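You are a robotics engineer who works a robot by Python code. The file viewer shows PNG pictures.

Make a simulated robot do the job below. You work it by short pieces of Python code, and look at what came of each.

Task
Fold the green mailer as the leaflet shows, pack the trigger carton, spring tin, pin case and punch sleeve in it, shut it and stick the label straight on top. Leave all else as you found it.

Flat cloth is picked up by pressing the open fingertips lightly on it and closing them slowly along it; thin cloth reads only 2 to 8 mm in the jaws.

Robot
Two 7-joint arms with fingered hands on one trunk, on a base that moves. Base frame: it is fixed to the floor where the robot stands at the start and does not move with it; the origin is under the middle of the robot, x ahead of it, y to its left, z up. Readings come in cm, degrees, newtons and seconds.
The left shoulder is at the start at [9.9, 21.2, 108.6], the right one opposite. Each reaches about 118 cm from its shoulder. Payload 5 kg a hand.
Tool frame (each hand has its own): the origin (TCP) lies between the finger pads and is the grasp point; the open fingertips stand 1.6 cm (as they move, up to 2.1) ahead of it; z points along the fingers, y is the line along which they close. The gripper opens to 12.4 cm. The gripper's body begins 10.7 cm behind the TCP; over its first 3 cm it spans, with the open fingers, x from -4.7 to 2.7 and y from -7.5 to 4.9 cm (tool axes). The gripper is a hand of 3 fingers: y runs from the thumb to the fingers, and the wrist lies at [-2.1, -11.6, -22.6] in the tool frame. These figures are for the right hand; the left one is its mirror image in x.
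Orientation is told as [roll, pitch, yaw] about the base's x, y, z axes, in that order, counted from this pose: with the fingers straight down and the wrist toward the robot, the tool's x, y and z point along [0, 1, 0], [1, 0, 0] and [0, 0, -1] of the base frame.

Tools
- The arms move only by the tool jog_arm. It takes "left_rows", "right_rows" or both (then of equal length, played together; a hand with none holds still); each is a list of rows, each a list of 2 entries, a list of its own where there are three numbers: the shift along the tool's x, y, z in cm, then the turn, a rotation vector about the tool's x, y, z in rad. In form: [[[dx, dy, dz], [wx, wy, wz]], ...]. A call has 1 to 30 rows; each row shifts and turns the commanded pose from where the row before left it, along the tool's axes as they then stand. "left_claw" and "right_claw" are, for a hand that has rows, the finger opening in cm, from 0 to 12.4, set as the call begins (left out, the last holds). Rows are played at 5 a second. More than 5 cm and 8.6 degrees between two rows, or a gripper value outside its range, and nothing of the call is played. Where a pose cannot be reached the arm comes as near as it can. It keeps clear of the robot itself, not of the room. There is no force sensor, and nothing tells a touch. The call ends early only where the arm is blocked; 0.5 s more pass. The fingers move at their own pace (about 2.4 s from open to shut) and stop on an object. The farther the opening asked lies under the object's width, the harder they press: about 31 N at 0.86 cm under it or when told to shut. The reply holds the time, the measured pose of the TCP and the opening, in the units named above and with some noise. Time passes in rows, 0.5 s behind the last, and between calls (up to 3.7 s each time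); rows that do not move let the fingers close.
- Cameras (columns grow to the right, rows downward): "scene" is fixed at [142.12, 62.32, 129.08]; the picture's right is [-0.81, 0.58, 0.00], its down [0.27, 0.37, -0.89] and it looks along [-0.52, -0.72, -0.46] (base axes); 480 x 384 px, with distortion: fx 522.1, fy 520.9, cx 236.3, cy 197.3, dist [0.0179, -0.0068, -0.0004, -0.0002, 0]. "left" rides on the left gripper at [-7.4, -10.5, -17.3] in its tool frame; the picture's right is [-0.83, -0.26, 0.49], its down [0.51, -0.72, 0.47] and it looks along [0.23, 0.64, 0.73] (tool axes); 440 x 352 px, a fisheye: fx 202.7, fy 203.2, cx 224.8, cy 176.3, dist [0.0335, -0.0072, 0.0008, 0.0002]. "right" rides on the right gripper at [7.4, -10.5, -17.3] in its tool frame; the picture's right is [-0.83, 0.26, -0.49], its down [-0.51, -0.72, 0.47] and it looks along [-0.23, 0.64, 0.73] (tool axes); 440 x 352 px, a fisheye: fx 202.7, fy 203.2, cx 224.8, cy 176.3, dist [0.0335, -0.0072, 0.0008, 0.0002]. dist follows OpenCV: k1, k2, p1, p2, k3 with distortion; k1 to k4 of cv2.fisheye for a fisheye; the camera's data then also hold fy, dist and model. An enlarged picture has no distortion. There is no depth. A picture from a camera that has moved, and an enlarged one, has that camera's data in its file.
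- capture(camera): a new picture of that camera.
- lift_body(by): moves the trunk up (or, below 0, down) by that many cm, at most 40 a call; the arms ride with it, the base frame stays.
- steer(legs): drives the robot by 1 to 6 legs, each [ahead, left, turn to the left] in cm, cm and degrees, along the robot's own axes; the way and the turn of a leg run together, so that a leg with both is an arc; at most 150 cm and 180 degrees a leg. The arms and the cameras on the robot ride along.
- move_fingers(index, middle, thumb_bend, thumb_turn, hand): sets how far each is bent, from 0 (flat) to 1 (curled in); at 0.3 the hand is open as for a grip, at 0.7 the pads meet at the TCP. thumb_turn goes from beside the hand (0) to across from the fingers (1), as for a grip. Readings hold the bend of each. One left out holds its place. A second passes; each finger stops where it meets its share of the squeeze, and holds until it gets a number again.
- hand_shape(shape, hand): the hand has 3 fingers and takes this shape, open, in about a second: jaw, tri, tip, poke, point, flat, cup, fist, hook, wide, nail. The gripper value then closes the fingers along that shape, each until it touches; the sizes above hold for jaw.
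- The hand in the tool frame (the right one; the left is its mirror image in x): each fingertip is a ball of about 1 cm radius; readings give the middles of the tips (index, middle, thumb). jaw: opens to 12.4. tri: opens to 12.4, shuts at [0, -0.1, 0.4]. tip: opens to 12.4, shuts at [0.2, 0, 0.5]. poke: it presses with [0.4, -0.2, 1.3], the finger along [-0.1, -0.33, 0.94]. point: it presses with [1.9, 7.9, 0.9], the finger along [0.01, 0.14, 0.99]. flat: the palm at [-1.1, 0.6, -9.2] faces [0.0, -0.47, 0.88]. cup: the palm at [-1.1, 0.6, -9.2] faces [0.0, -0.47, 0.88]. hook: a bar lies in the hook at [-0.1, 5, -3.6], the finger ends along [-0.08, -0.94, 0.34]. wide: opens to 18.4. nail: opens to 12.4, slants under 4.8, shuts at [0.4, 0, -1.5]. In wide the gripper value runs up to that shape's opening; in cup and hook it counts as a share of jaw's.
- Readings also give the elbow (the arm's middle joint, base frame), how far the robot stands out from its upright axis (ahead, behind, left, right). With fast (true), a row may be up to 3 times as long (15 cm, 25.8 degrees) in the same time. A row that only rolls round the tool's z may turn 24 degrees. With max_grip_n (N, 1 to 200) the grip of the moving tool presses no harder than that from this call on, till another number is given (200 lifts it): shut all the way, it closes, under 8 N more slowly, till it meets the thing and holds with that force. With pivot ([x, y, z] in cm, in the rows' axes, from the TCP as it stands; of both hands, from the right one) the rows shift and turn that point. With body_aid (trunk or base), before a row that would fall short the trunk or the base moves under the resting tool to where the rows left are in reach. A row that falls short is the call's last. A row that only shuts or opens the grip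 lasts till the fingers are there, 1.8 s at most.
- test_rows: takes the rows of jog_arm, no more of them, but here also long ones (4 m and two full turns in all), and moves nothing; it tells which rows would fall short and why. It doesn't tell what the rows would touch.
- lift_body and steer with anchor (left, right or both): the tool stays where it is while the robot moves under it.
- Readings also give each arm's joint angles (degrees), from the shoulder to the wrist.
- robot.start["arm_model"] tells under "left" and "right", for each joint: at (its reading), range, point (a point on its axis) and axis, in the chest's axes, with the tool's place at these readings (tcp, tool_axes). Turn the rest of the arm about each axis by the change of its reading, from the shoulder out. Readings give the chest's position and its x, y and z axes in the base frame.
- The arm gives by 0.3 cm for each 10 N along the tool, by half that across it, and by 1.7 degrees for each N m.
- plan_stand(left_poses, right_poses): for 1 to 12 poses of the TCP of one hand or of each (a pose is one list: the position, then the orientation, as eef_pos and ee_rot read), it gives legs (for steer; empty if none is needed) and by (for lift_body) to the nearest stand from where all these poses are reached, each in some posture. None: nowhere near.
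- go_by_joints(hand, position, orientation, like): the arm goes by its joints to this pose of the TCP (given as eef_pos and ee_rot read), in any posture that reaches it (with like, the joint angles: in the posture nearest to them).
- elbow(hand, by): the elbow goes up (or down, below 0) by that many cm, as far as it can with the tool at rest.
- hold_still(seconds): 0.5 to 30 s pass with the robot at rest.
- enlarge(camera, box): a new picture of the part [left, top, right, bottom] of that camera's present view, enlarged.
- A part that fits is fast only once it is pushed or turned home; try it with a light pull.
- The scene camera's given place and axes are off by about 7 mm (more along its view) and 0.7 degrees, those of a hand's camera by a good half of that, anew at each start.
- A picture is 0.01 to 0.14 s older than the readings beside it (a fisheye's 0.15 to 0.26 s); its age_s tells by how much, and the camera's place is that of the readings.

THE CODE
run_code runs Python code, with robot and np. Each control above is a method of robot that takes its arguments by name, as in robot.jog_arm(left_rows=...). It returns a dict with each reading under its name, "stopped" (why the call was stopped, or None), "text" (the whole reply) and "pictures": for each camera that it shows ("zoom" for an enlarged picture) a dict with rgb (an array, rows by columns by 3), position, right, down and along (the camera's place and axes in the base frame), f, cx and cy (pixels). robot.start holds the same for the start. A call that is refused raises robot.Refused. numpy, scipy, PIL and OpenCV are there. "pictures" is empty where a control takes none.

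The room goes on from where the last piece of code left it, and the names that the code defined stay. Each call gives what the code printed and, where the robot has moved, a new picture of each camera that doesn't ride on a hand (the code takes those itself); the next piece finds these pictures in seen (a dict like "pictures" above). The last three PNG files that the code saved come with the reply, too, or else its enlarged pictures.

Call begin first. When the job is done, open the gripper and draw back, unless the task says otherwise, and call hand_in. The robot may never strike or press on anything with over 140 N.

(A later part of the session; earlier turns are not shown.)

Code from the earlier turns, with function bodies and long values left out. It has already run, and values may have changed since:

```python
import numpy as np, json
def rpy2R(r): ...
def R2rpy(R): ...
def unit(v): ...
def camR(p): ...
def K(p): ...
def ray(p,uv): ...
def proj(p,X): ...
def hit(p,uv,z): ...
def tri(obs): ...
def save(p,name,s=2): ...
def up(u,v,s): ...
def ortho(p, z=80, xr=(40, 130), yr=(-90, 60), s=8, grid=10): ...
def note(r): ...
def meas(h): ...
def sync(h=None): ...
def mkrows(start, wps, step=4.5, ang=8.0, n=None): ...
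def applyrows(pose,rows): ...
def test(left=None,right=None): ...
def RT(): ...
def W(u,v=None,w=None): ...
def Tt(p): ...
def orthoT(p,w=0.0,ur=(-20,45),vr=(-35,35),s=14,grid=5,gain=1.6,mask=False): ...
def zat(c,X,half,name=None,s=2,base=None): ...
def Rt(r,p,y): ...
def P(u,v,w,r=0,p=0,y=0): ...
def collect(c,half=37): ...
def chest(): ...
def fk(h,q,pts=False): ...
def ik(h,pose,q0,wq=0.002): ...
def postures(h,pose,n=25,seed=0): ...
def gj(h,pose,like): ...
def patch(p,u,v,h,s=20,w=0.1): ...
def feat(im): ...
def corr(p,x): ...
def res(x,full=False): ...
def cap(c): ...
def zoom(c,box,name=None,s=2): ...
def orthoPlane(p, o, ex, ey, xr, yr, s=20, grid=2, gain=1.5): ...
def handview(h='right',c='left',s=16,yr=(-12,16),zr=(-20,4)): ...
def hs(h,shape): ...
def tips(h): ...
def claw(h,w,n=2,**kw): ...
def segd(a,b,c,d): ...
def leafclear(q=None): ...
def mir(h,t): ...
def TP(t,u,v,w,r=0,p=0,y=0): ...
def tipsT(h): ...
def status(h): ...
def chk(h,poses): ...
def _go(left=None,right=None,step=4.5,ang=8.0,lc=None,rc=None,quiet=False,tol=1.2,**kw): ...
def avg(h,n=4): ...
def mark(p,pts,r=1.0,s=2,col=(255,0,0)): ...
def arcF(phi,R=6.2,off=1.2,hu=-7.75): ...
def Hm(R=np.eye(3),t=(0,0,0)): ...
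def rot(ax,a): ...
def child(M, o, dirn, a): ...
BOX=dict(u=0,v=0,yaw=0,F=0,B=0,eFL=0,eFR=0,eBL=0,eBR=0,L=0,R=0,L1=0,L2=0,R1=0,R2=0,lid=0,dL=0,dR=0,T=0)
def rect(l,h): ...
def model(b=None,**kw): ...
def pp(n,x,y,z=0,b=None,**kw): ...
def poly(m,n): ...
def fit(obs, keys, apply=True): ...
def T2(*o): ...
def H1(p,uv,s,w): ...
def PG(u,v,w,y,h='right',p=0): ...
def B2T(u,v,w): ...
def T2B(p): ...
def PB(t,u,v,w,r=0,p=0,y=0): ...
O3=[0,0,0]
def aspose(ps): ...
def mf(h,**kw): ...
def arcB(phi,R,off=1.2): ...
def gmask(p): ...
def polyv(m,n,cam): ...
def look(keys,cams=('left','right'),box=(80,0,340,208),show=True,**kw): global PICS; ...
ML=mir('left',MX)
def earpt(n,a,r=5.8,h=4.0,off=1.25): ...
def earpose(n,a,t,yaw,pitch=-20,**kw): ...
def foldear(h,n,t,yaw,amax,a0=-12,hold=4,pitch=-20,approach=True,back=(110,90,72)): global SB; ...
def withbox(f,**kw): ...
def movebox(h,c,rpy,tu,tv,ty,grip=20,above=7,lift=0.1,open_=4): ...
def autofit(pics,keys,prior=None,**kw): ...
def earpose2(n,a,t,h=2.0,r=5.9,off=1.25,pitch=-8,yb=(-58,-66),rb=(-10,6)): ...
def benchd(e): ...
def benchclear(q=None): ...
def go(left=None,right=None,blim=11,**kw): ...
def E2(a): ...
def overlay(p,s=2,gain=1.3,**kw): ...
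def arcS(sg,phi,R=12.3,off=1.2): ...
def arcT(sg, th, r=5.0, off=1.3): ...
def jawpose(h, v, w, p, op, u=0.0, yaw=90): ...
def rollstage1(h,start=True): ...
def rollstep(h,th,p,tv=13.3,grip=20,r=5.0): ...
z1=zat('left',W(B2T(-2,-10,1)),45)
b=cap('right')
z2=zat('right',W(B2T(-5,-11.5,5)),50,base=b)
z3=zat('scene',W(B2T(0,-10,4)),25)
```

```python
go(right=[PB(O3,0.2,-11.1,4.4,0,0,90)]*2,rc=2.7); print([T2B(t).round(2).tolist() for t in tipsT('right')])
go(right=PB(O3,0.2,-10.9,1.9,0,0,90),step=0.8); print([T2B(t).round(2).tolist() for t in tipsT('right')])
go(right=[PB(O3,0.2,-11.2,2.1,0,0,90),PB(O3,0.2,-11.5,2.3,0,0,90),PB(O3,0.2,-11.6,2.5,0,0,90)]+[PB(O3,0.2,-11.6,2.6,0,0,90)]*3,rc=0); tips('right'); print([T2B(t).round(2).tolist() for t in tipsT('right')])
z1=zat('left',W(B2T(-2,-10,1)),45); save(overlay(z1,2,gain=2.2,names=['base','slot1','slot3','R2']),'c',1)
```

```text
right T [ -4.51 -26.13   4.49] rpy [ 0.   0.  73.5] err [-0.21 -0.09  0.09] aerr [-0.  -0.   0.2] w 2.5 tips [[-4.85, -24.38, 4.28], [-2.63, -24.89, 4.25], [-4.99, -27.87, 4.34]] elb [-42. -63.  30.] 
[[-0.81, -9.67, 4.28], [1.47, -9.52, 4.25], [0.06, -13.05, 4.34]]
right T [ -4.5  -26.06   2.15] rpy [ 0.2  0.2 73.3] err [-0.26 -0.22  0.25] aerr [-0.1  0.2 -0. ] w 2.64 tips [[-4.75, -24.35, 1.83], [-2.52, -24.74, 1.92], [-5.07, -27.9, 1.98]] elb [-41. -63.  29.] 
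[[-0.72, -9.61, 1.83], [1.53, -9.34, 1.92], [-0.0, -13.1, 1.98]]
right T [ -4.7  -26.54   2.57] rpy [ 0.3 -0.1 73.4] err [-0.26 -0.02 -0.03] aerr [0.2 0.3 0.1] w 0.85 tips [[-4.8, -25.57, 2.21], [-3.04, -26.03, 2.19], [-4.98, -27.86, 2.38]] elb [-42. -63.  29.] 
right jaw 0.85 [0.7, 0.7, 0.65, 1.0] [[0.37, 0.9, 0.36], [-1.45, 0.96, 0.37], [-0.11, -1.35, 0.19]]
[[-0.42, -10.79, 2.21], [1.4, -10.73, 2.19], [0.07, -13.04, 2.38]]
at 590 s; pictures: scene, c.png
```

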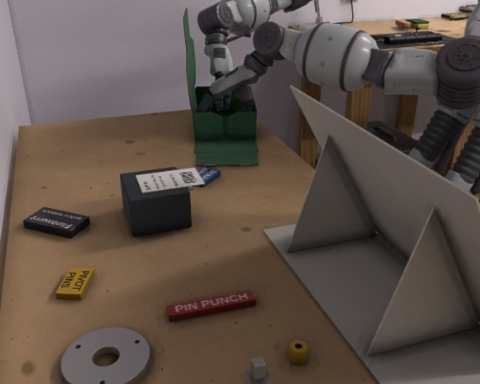

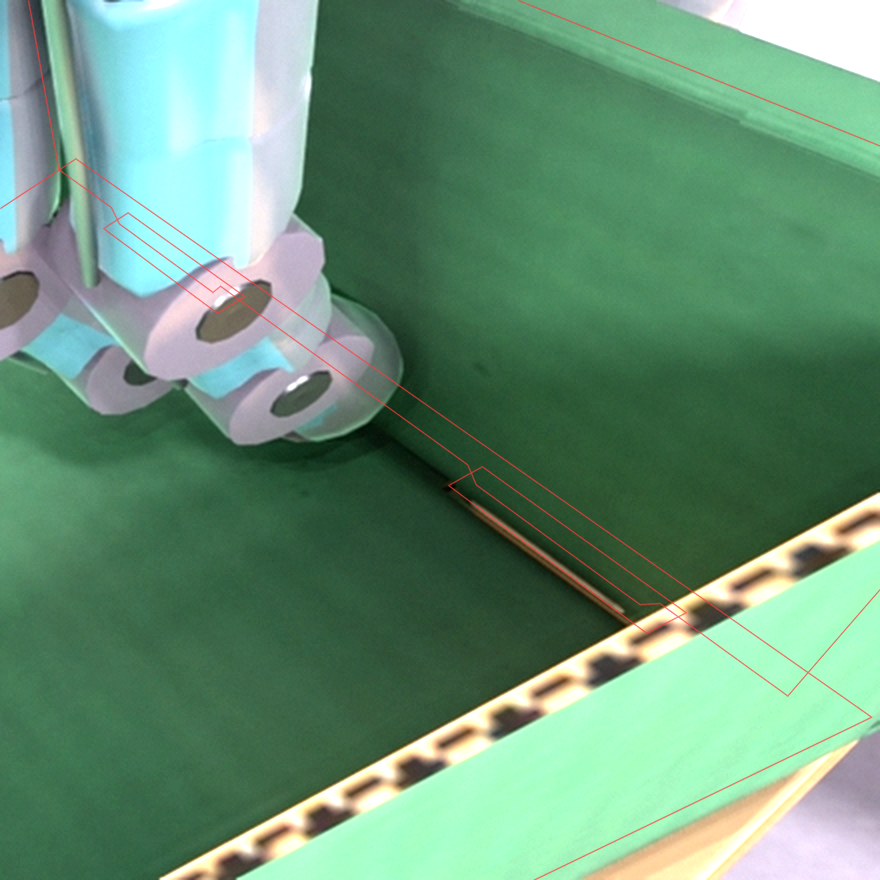

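```python
go(right=PB(O3,0.2,-11.6,2.15,0,0,90),step=0.3)
note(robot.hold_still(seconds=6))
claw('right',4,4)
go(right=[PB(O3,0.2,-11.6,12,0,0,90),PB(O3,-1,-22,13,0,0,80)],step=2.5)
note(robot.hold_still(seconds=2))
BOX.update(F=88,B=87); look(None,box=(150,10,330,184))
z1=zat('left',W(B2T(0,-10,2)),52,base=PICS[1]); save(overlay(z1,2,gain=2.2,names=['base']),'c',1)
```

```text
right T [ -4.69 -26.53   2.53] rpy [ 0.2 -0.1 73.4] err [-0.25 -0.01  0.38] aerr [0.2 0.2 0.1] w 0.85 tips [[-4.79, -25.56, 2.17], [-3.03, -26.03, 2.16], [-4.97, -27.86, 2.34]] elb [-42. -63.  29.] 
right T [ -8.7  -35.96  12.86] rpy [ 0.2 -0.1 63.7] err [-0.12  0.17 -0.14] aerr [0.2 0.1 0.4] w 4.14 tips [[-8.17, -32.89, 12.44], [-6.03, -33.93, 12.32], [-10.1, -38.8, 12.52]] elb [-48. -72.  35.]
at 603 s; pictures: scene, a.png, b.png, c.png
```

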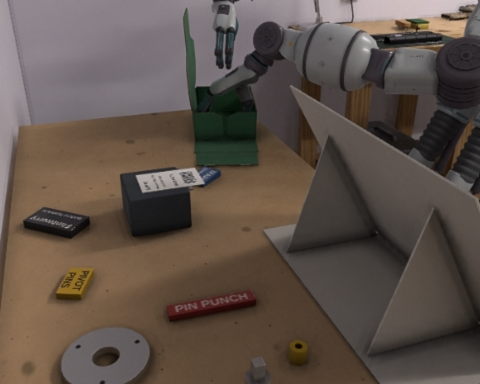

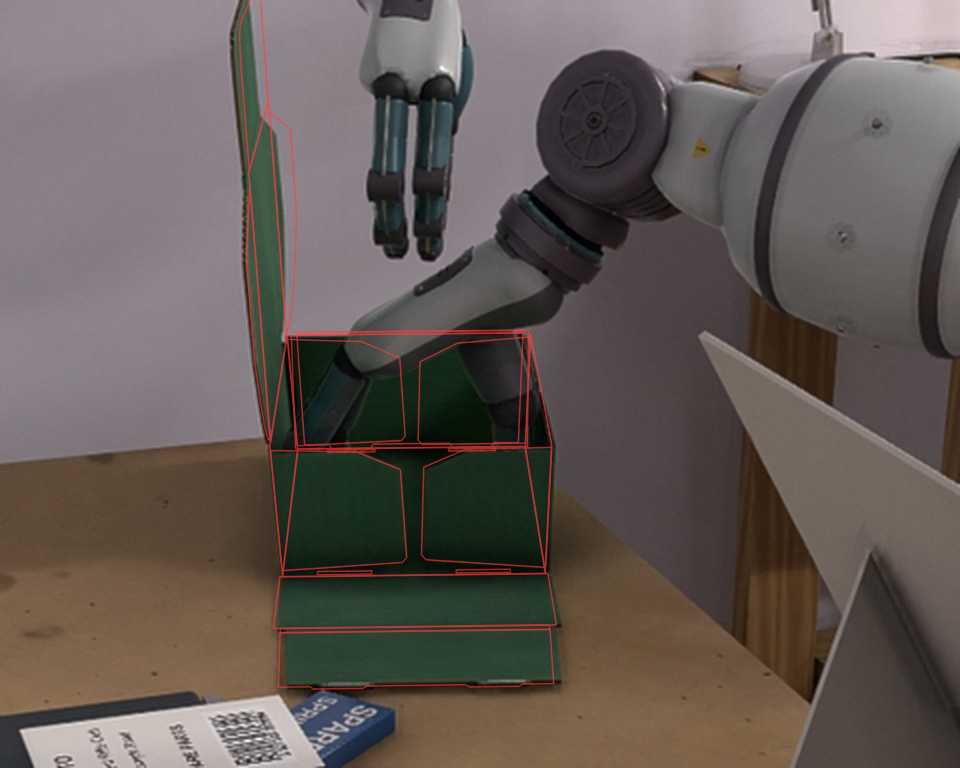

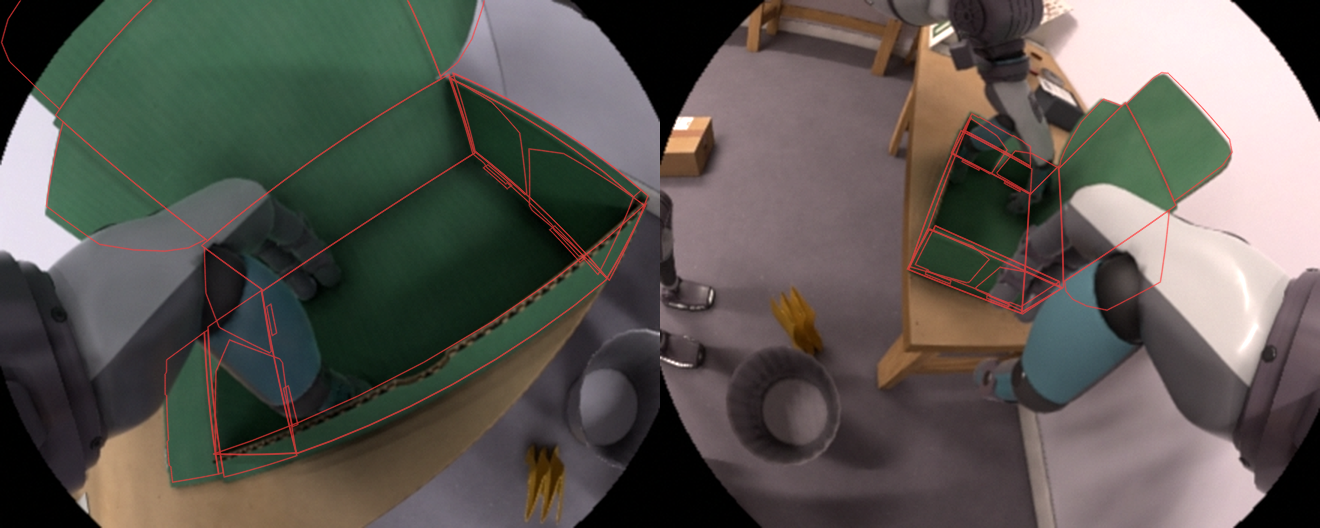

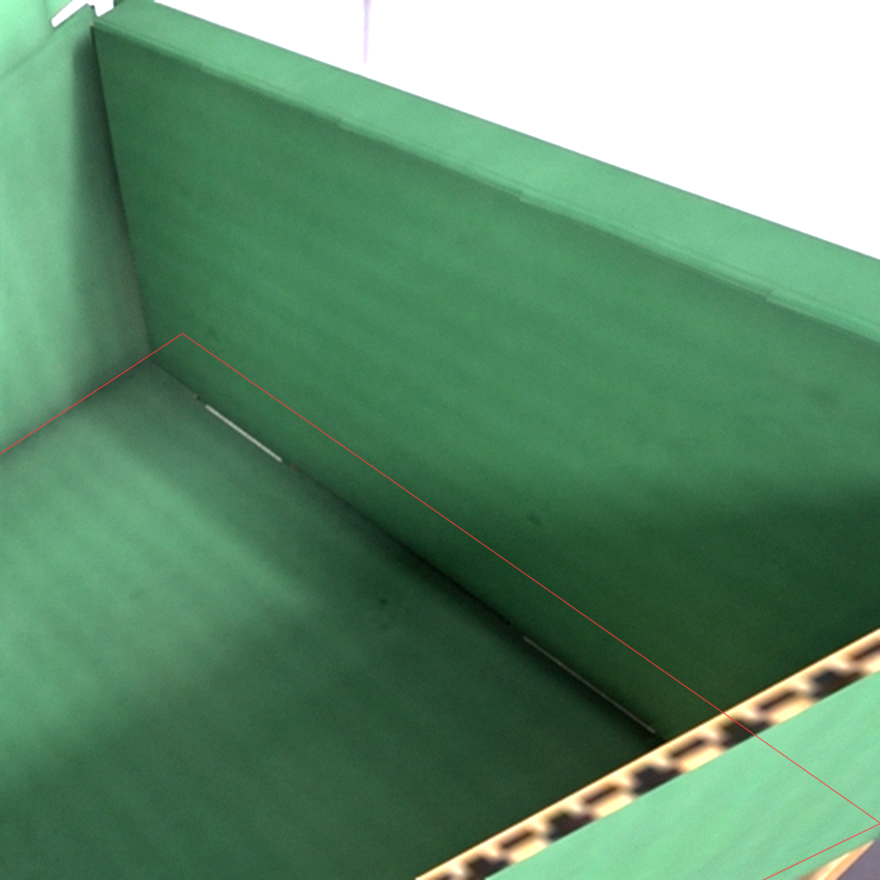

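```python
go(left=PB(O3,-0.8,5.5,3,0,0,-2),right=P(-8,-42,18,0,0,55),step=1.5,tol=2)
go(left=[PB(O3,-1,5,12,0,0,-2),PB(O3,-5,4,15,0,0,-2)],step=3); claw('left',4,3)
BOX.update(u=-1.4,v=-15.4,yaw=-16.2)
c=T2B(pp('F',5.2,-3.5,-0.1)); print(c)
movebox('left',c,(0,0,0),-2.5,-9,26)
go(left=P(-14,14,16,0,0,-30),right=P(-12,-28,18,0,0,30))
BOX['yaw']=22; look(['u','v','yaw','B'],box=(150,10,360,200),prior={'B':3},sc0=10,it=6)
```

```text
left T [-0.38 -9.98  3.32] rpy [ -0.2   0.  -18.7] err [ 0.1  -0.13  0.32] aerr [-0.2  0.1 -0. ] w 8.08 tips [[4.09, -12.32, 2.78], [4.77, -10.04, 2.94], [-5.15, -8.3, 2.92]] elb [-40.  29.  22.] leaf 36.8
right T [ -8.27 -42.    17.91] rpy [-0.1  0.  55.5] err [-0.27 -0.   -0.09] aerr [-0.1 -0.1  0.5] w 4.14 tips [[-7.32, -39.04, 17.48], [-5.34, -40.38, 17.37], [-10.07, -44.61, 17.58]] elb [-51. -75.  38.] 
left T [ -4.97 -10.27  15.21] rpy [ -0.2  -0.2 -18.7] err [-0.03 -0.19  0.21] aerr [-0.3 -0.1 -0. ] w 8.09 tips [[-0.49, -12.61, 14.69], [0.17, -10.32, 14.75], [-9.74, -8.59, 14.79]] elb [-38.  31.  26.] leaf 37.8
[-8.03  3.5   5.37]
left T [ -8.18 -10.09   5.75] rpy [ -0.3   0.  -16.2] err [-0.05 -0.29  0.38] aerr [-0.3  0.1 -0. ] w 3.94 tips [[-5.69, -11.8, 5.25], [-4.92, -9.43, 5.26], [-11.21, -9.16, 5.36]] elb [-42.  32.  22.] leaf 38.9
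left jaw 0.0 [0.7, 0.7, 0.7, 1.0] [[-0.79, 0.97, 0.49], [1.48, 0.95, 0.55], [0.05, -0.77, 0.39]]
left T [-11.19  -9.66   5.72] rpy [-0.3  0.2 26. ] err [ 0.06 -0.28  0.35] aerr [-0.4  0.  -0. ] w 0.0 tips [[-10.04, -10.06, 5.19], [-10.83, -7.84, 5.2], [-11.91, -9.95, 5.33]] elb [-43.  25.  17.] leaf 40.6
left T [-11.38  -9.67  14.72] rpy [-0.3  0.3 26.1] err [-0.12 -0.3   0.35] aerr [-0.4  0.1  0.1] w 3.92 tips [[-8.24, -9.12, 14.19], [-9.37, -7.0, 14.22], [-14.03, -11.01, 14.28]] elb [-40.  24.  19.] leaf 39.2
left T [-13.9   13.66  15.99] rpy [ -0.1   0.  -29.8] err [ 0.1  -0.34 -0.01] aerr [-0.1  0.   0.2] w 3.92 tips [[-11.81, 11.4, 15.44], [-10.56, 13.49, 15.51], [-16.49, 15.11, 15.53]] elb [-56.  50.  32.] leaf 29.9
right T [-12.17 -27.95  17.86] rpy [ 0.1  0.1 30.1] err [-0.17  0.05 -0.14] aerr [0.  0.1 0.1] w 4.14 tips [[-10.04, -25.69, 17.43], [-8.83, -27.74, 17.31], [-14.91, -29.54, 17.54]] elb [-47. -71.  35.] 
{'u': -2.66, 'v': -9.18, 'yaw': 23.1, 'B': 86.0} inl 0.70
at 624 s; pictures: scene, a.png, b.png
```

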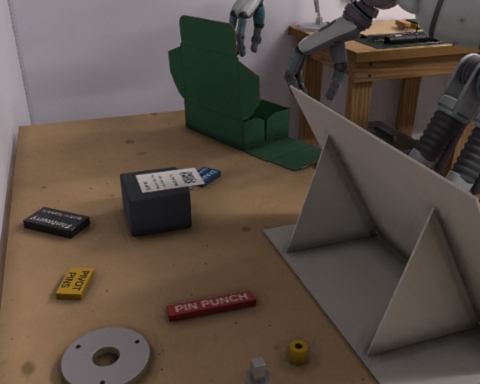

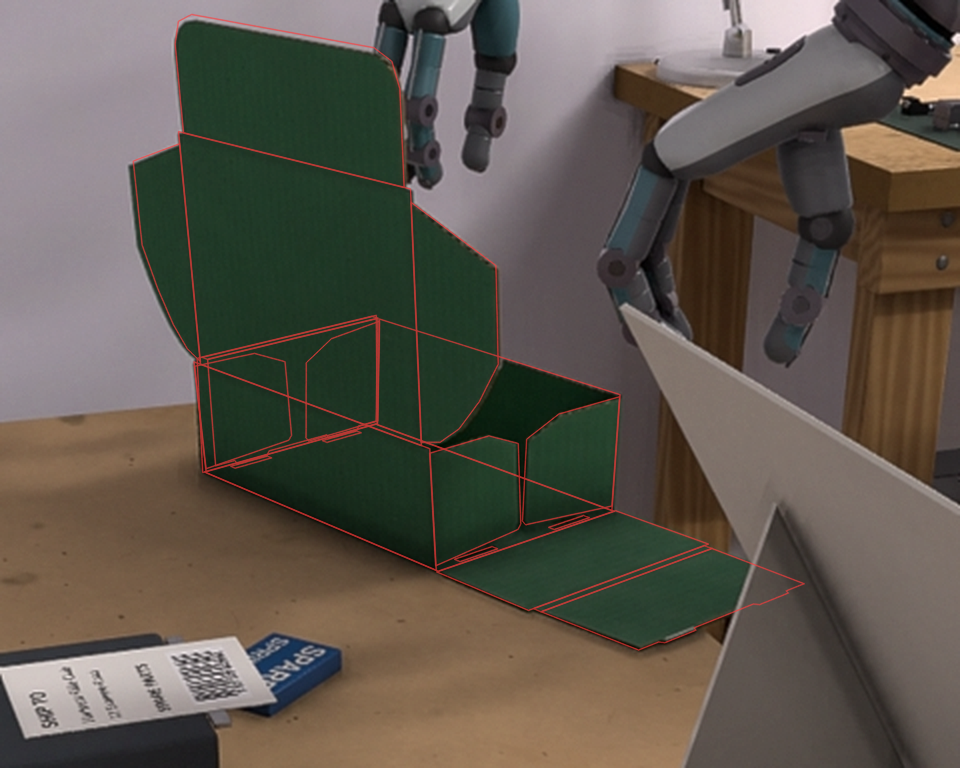

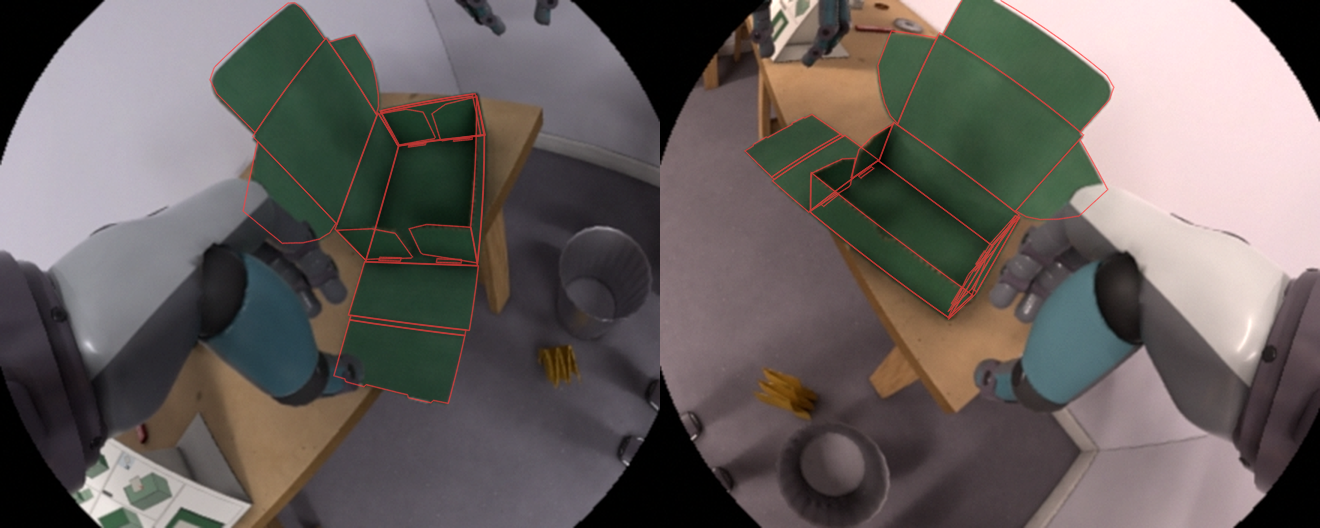

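```python
claw('right',8,2); hs('left','flat')
chk('left',[PB(ML,-4,33,8,0,-20,-85),PB(ML,-4,33,-2.6,0,-22,-85),PB(ML,-3.5,24.5,-2.6,0,-22,-85),PB(ML,1.5,22,7,0,-22,-88),jawpose('left',24,12.5,35,5.8),jawpose('left',19,12.6,42,5.8),PB(O3,0,11.6,2,0,0,-90)])
go(right=[PB(O3,-1,-6,14,0,0,4),PB(O3,-0.85,-5.5,3,0,0,2)],left=[PB(ML,-4,30,14,0,-15,-70),PB(ML,-4,33,6,0,-22,-85)],step=3)
go(right=PB(O3,-0.85,-5.5,0.9,0,0,2),step=0.5,tol=2); tips('right')
go(left=[PB(ML,-4,33,-2.6,0,-22,-85),PB(ML,-3.5,24.5,-2.6,0,-22,-85)],step=2.5)
wp=[]
for phi in range(0,61,10):
    v,w=arcS(1,phi); wp.append(PB(ML,np.interp(phi,[18,45],[-3.5,1.5]),v,w,0,-22,-86))
go(left=wp,step=1.2)
BOX.update(L=53,L1=10,L2=12); look(['u','v','yaw','L'],box=(150,10,360,200),sc0=4)
```

```text
left e 0.0 [  7.  43.  14. 102.  98. -71. -71.] margin 42.0 elb [-77.  43.  17.] 19.9
left e 0.0 [  9.  37.   9.  90.  97. -70. -84.] margin 45.0 elb [-76.  38.  13.] 19.9
left e 0.0 [ 14.  34.   3.  93.  91. -67. -77.] margin 48.0 elb [-73.  36.  11.] 18.8
left e 0.0 [ 24.  37.   1.  94.  91. -72. -69.] margin 43.0 elb [-66.  38.  13.] 15.9
left e 0.0 [ 28.  34.   4.  98. 100. -73. -66.] margin 42.0 elb [-64.  36.  13.] 19.0
left e 0.0 [ 29.  29.   3.  96. 101. -71. -69.] margin 44.0 elb [-62.  32.  10.] 18.2
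left e 0.0 [ 46.  24. -22.  94.  57. -82. -42.] margin 33.0 elb [-50.  27.  13.] 30.6
left T [-25.91  28.38  -1.29] rpy [ -0.2 -22.2 -61.8] err [-0.11 -0.45 -0.1 ] aerr [-0.3  0.1  0. ] w 11.91 tips [[-22.66, 18.92, 6.01], [-19.28, 19.23, 5.86], [-28.53, 22.29, 6.61]] elb [-68.  56.  41.] leaf 19.9
right T [ -1.7  -14.35   2.91] rpy [ 0.1  0.1 25. ] err [-0.42  0.22 -0.09] aerr [ 0.   0.1 -0.1] w 7.64 tips [[2.4, -11.46, 2.4], [3.4, -13.63, 2.46], [-6.22, -16.48, 2.59]] elb [-38. -56.  26.] 
right T [ -1.42 -14.52   1.76] rpy [ 0.1  0.  24.9] err [-0.14  0.06  0.86] aerr [ 0.1  0.  -0.2] w 7.91 tips [[2.69, -11.63, 1.26], [3.52, -13.88, 1.33], [-6.1, -16.61, 1.39]] elb [-38. -56.  25.] 
right jaw 7.91 [0.45, 0.45, 0.44, 0.99] [[0.89, 4.94, 0.5], [-1.5, 4.75, 0.43], [0.07, -5.12, 0.37]]
left T [-22.    20.91  -9.37] rpy [ -0.2 -22.2 -61.8] err [ 0.   -0.3   0.42] aerr [-0.3  0.1  0. ] w 11.91 tips [[-18.76, 11.44, -2.07], [-15.37, 11.75, -2.22], [-24.63, 14.81, -1.47]] elb [-66.  51.  29.] leaf 19.0
left T [-15.3   18.21   3.22] rpy [  0.  -22.3 -62.4] err [-0.14 -0.19  0.26] aerr [-0.3 -0.1  0.5] w 11.91 tips [[-12.17, 8.71, 10.53], [-8.69, 8.93, 10.31], [-18.01, 12.14, 11.11]] elb [-61.  52.  33.] leaf 18.9
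{'u': -2.82, 'v': -9.26, 'yaw': 22.4, 'L': 51.5} inl 0.58
at 638 s; pictures: scene, a.png, b.png
```

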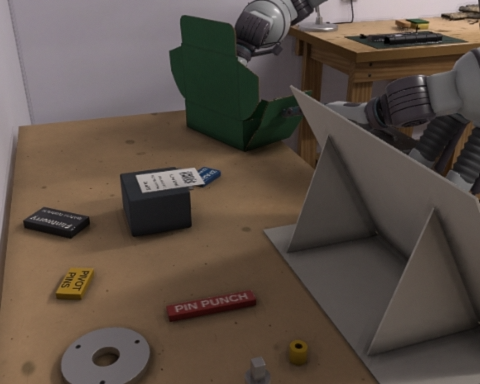

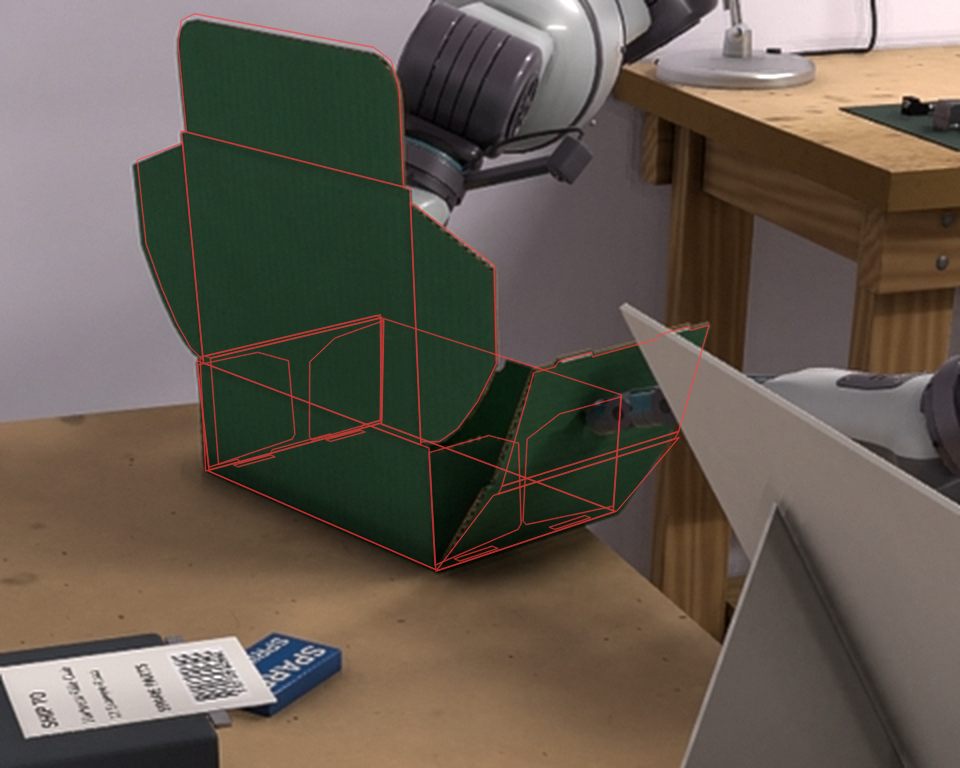

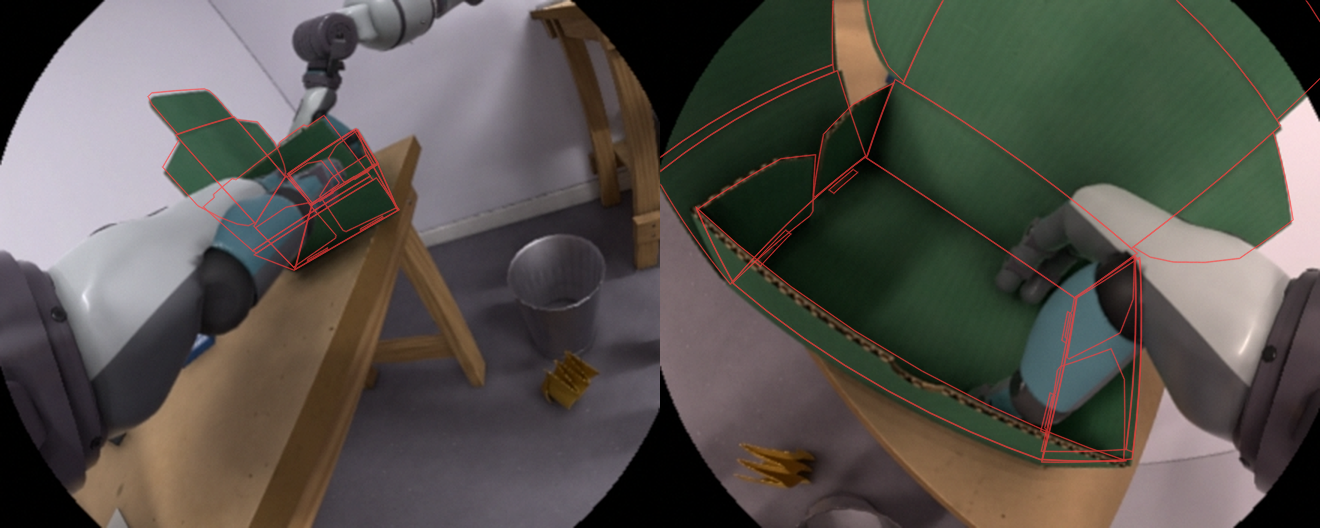

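```python
wp=[]
for phi in (70,80,90,96):
    v,w=arcS(1,phi,12.8); wp.append(PB(ML,1.5,v,w,0,-22,-87))
for th in (60,45,30,15,5):
    v,w=arcT(1,th); wp.append(PB(ML,1.5,v,w,0,np.interp(th,[5,60],[-10,-22]),-87))
go(left=wp,step=1.2)
note(robot.hold_still(seconds=3))
BOX.update(L=90,L1=45,L2=40); a1=overlay(cap('right'),1.5)
wp=[]
for th in (25,50,75):
    v,w=arcT(1,th); wp.append(PB(ML,1.5,v,w,0,np.interp(th,[5,60],[-10,-22]),-87))
wp+=[PB(ML,1.5,16,13,0,-22,-87),PB(ML,1.5,21,12.5,0,-22,-87),PB(ML,1.5,23,13.5,0,-22,-87)]
go(left=wp,step=1.8)
hs('left','jaw'); claw('left',5.8,3); tips('left'); status('left')
BOX.update(L=57,L1=21,L2=21); look(['u','v','yaw','L'],box=(150,10,360,200),sc0=4)
save(np.hstack([a1,overlay(PICS[2],1.5)]),'b',1)
```

```text
left T [-10.64   7.9    5.71] rpy [  0.1 -10.7 -64.2] err [-0.03 -0.24  0.01] aerr [-0.6 -0.4  0.4] w 11.91 tips [[-7.26, -2.83, 10.88], [-3.99, -2.66, 10.44], [-12.89, 0.56, 12.6]] elb [-51.  48.  34.] leaf 24.9
left T [-16.25  21.96   6.47] rpy [  0.1 -22.4 -64.4] err [ 0.03 -0.12  0.16] aerr [-0.3 -0.3  0.2] w 11.91 tips [[-13.39, 12.41, 13.85], [-10.17, 12.48, 13.61], [-19.18, 16.0, 14.35]] elb [-63.  54.  37.] leaf 18.1
left jaw 5.81 [0.51, 0.51, 0.51, 1.0] [[-0.89, 3.73, 0.42], [1.58, 3.88, 0.47], [0.05, -4.01, 0.47]]
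left T [-16.23  21.93   6.45] rpy [ -0.  -22.3 -64.3] err [ 0.05 -0.15  0.14] aerr [-0.3 -0.1  0.3] w 5.81 tips [[-15.47, 18.29, 7.48], [-13.18, 19.22, 7.49], [-17.72, 25.13, 4.49]] elb [-63.  54.  36.] leaf 18.1
{'u': -2.79, 'v': -9.16, 'yaw': 22.2, 'L': 64.6} inl 0.59
at 651 s; pictures: scene, a.png, b.png
```

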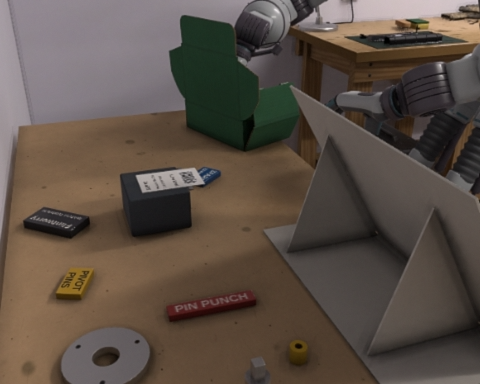

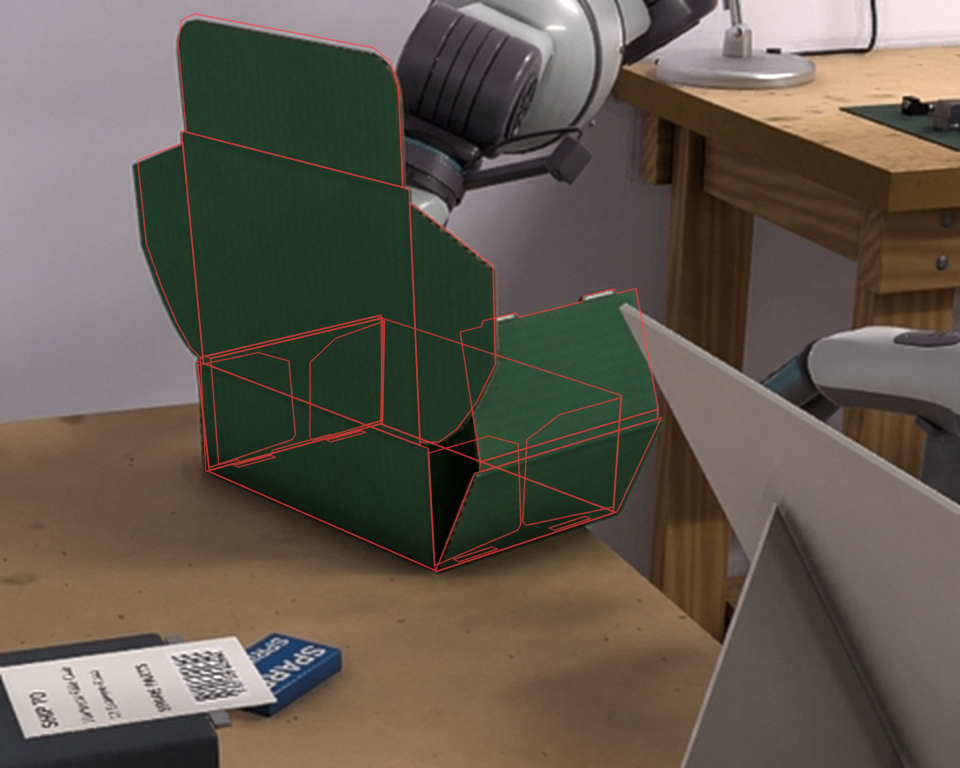

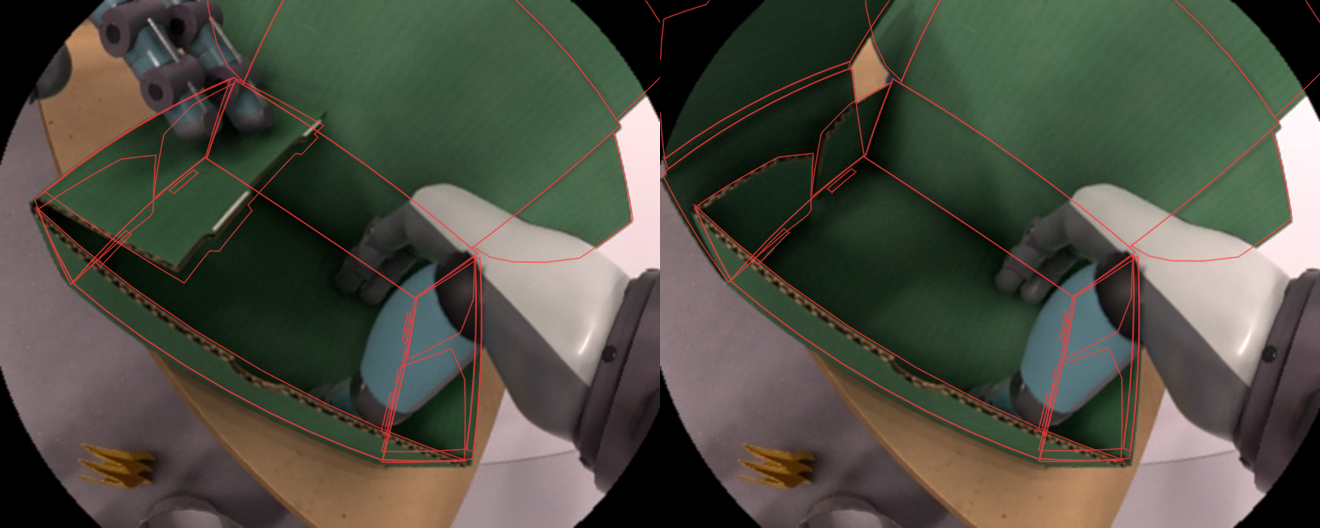

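```python
import inspect
print(BOX)
status('left'); status('right')
```

```text
{'u': -2.793498635472113, 'v': -9.16196434124559, 'yaw': 22.198953450615523, 'F': 88, 'B': 85.95039614411212, 'eFL': 97, 'eFR': 96, 'eBL': 91, 'eBR': 92, 'L': 64.58457350250603, 'R': 90, 'L1': 21, 'L2': 21, 'R1': 90, 'R2': 90, 'lid': 0.9347699155033623, 'dL': 0, 'dR': 7.334658134682019, 'T': 0}
left T [-16.23  21.93   6.45] rpy [ -0.  -22.3 -64.3] err [ 0.05 -0.15  0.14] aerr [-0.3 -0.1  0.3] w 5.81 tips [[-15.47, 18.29, 7.48], [-13.18, 19.22, 7.49], [-17.72, 25.13, 4.49]] elb [-63.  54.  36.] leaf 18.1
right T [ -1.44 -14.48   1.75] rpy [ 0.2 -0.4 25.1] err [-0.16  0.09  0.85] aerr [ 0.4 -0.3  0. ] w 7.74 tips [[2.4, -11.72, 1.3], [3.75, -13.8, 1.39], [-6.03, -16.67, 1.39]] elb [-39. -56.  25.]
at 651 s; pictures: none, as the robot has not moved
```

```python
look([],box=(150,10,360,200))
save(cap('scene'),'c',2)
```

```text
at 651 s; pictures: a.png, b.png, c.png
```

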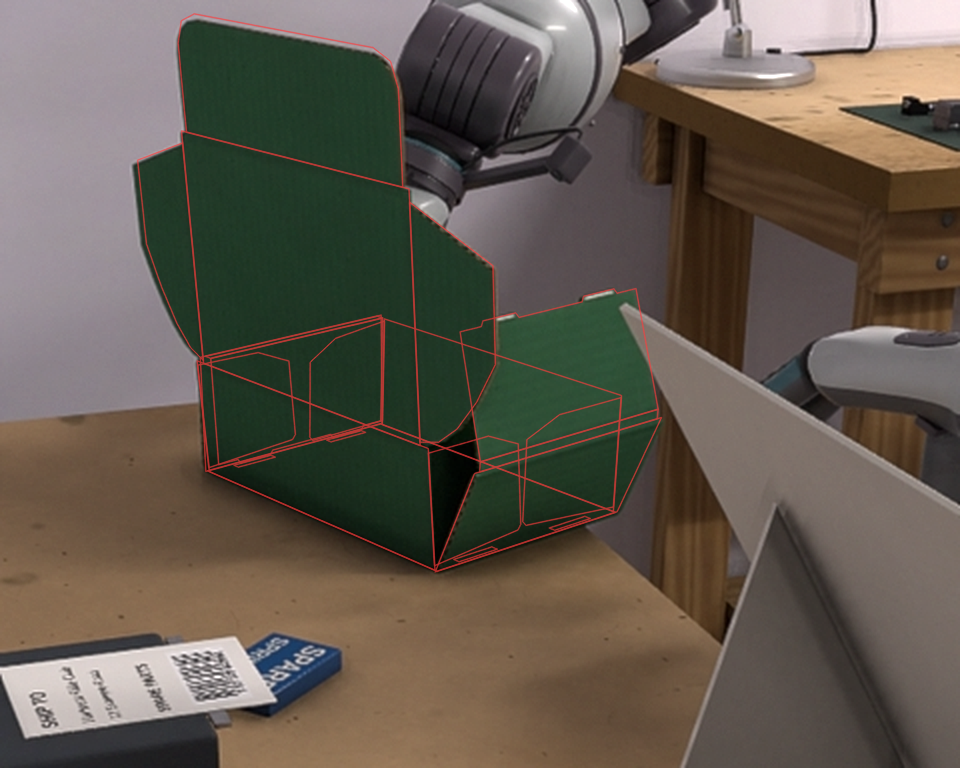

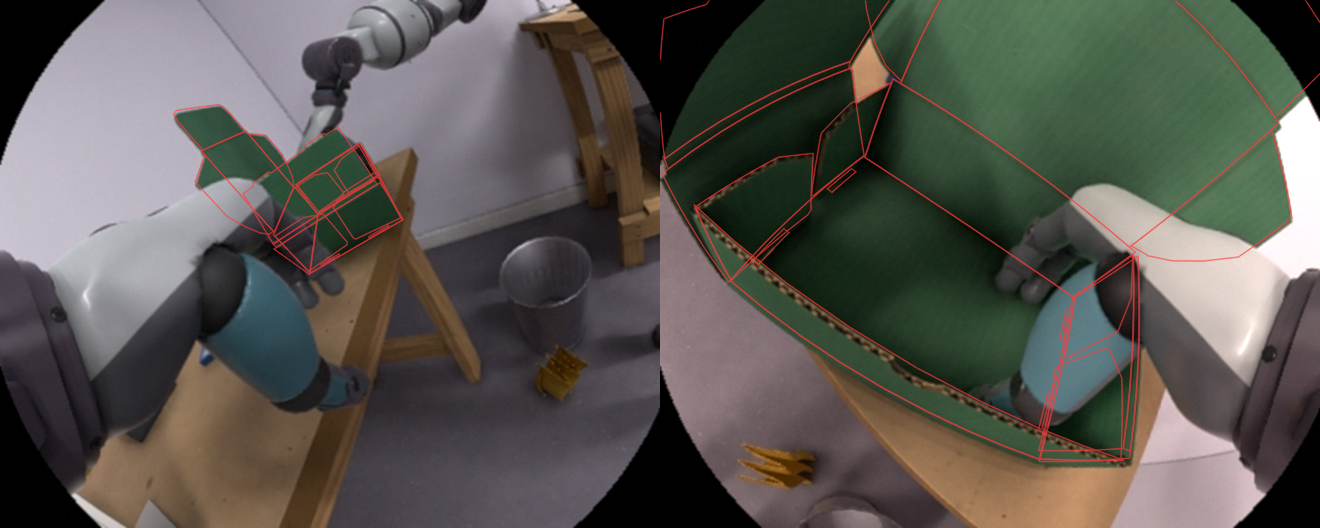

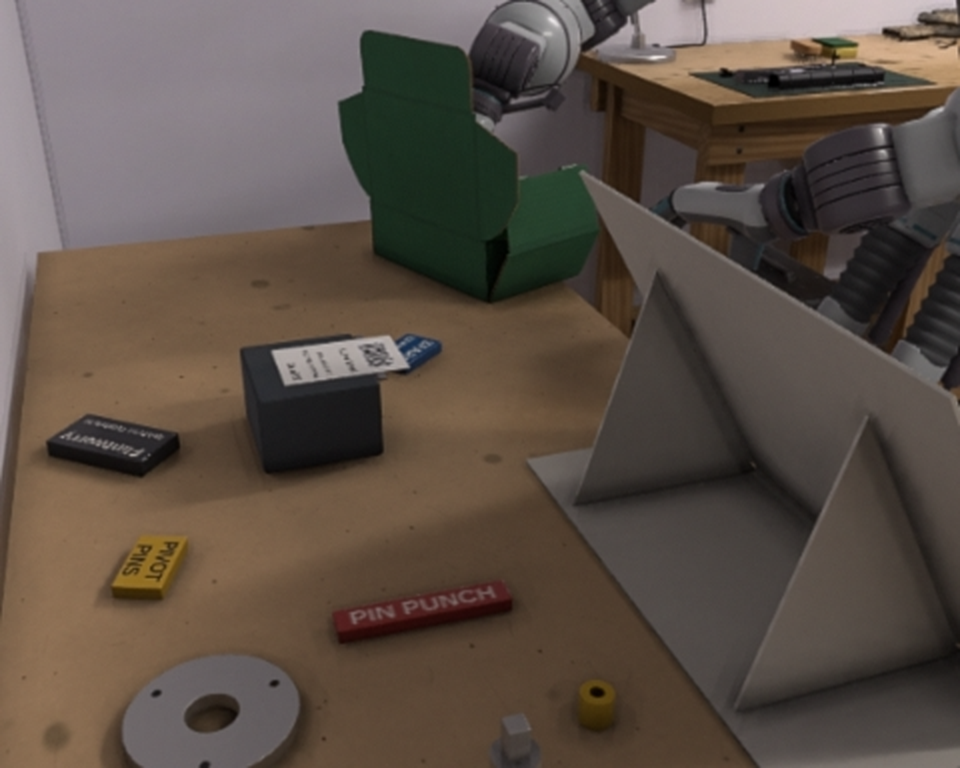

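```python
rollstage1('left')
print([T2B(t).round(2).tolist() for t in tipsT('left')])
BOX.update(L=88,L1=60,L2=55)
look(['L','L1','L2'],box=(150,10,360,200))
print(BOX)
```

```text
left T [-6.85 -0.12  6.41] rpy [ -0.3 -26.3 -67.5] err [-0.03 -0.3   0.35] aerr [-0.4  0.1  0.1] w 5.76 tips [[-6.28, -3.86, 7.69], [-4.05, -3.04, 7.7], [-8.1, 3.03, 4.21]] elb [-48.  44.  30.] leaf 24.9
[[-1.22, 6.23, 7.69], [1.15, 6.14, 7.7], [-0.3, 13.29, 4.21]]
{'L': 92.3, 'L1': 108.7, 'L2': 84.3} inl 0.50
diverged ['L1', 'L2']
{'L': 93.5} inl 0.48
{'u': -2.793498635472113, 'v': -9.16196434124559, 'yaw': 22.198953450615523, 'F': 88, 'B': 85.95039614411212, 'eFL': 97, 'eFR': 96, 'eBL': 91, 'eBR': 92, 'L': 93.53616640084158, 'R': 90, 'L1': 60, 'L2': 55, 'R1': 90, 'R2': 90, 'lid': 0.9347699155033623, 'dL': 0, 'dR': 7.334658134682019, 'T': 0}
at 658 s; pictures: scene, a.png, b.png
```

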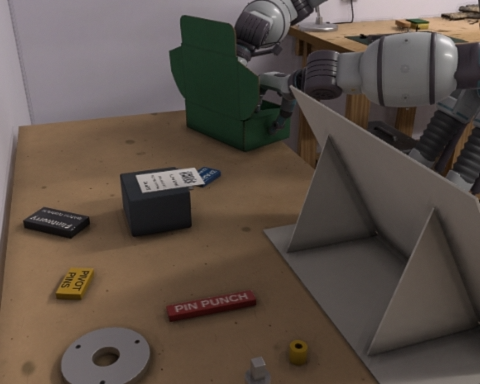

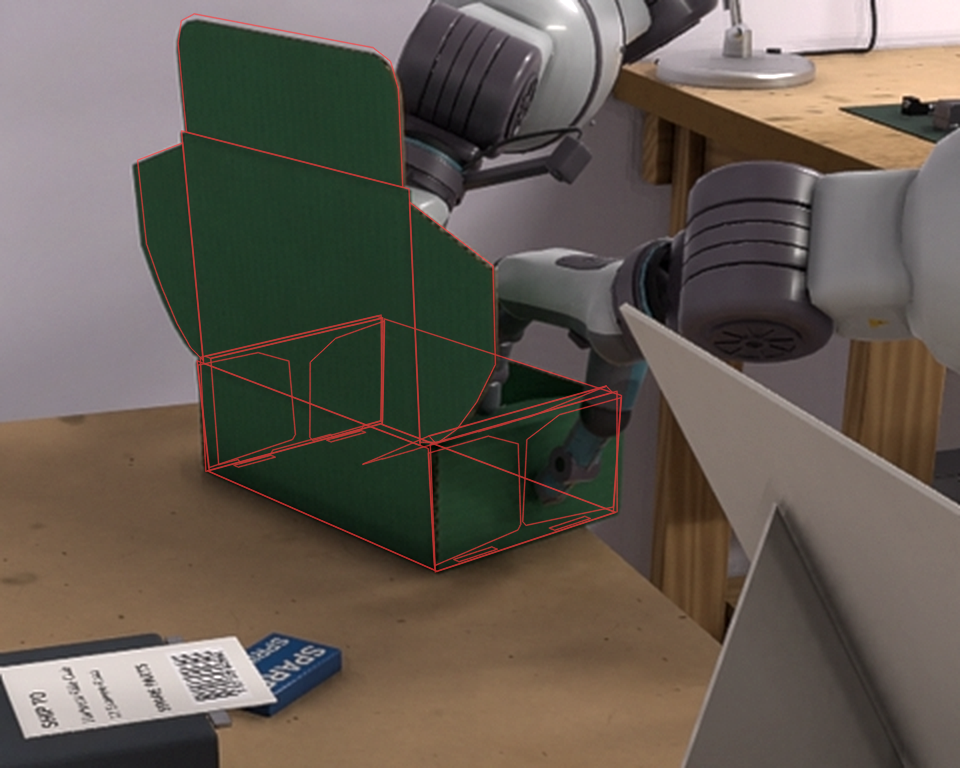

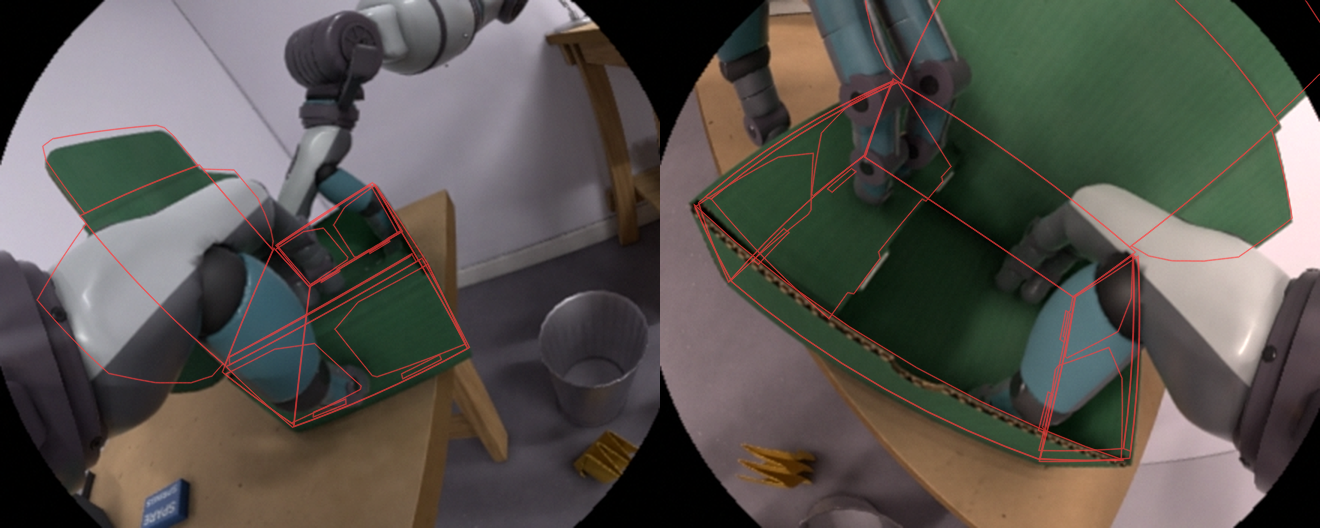

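```python
for th,p in ((-38,19),(-47,13),(-55,8),(-63,4),(-70,2)): rollstep('left',th,p)
status('left')
BOX.update(L=90,L1=80,L2=80)
look([],box=(150,10,360,200))
save(zat('right',W(*B2T(0,10,2)),60,'z'),'c',1) if False else None
```

```text
-38 op 4.90 4.73 [[-1.27, 6.57, 6.73], [1.09, 6.32, 6.92], [-0.28, 12.87, 4.7]]
-47 op 4.32 4.06 [[-1.2, 7.13, 6.13], [1.15, 6.91, 6.21], [-0.35, 13.06, 4.81]]
-55 op 3.80 3.77 [[-1.33, 7.41, 5.39], [1.07, 7.36, 5.43], [-0.32, 12.95, 4.82]]
-63 op 3.26 3.17 [[-1.05, 8.28, 4.79], [1.33, 8.05, 4.93], [-0.37, 12.76, 4.61]]
-70 op 2.76 2.67 [[-1.11, 8.91, 4.46], [1.19, 8.67, 4.47], [-0.33, 12.87, 4.6]]
left T [-7.23  0.7   4.82] rpy [  0.2  -2.2 -67.4] err [-0.15 -0.11  0.35] aerr [-0.1 -0.3  0.4] w 2.67 tips [[-7.18, -1.33, 4.46], [-4.96, -0.69, 4.47], [-7.97, 2.63, 4.6]] elb [-42.  42.  36.] leaf 29.3
at 663 s; pictures: scene, a.png, b.png
```

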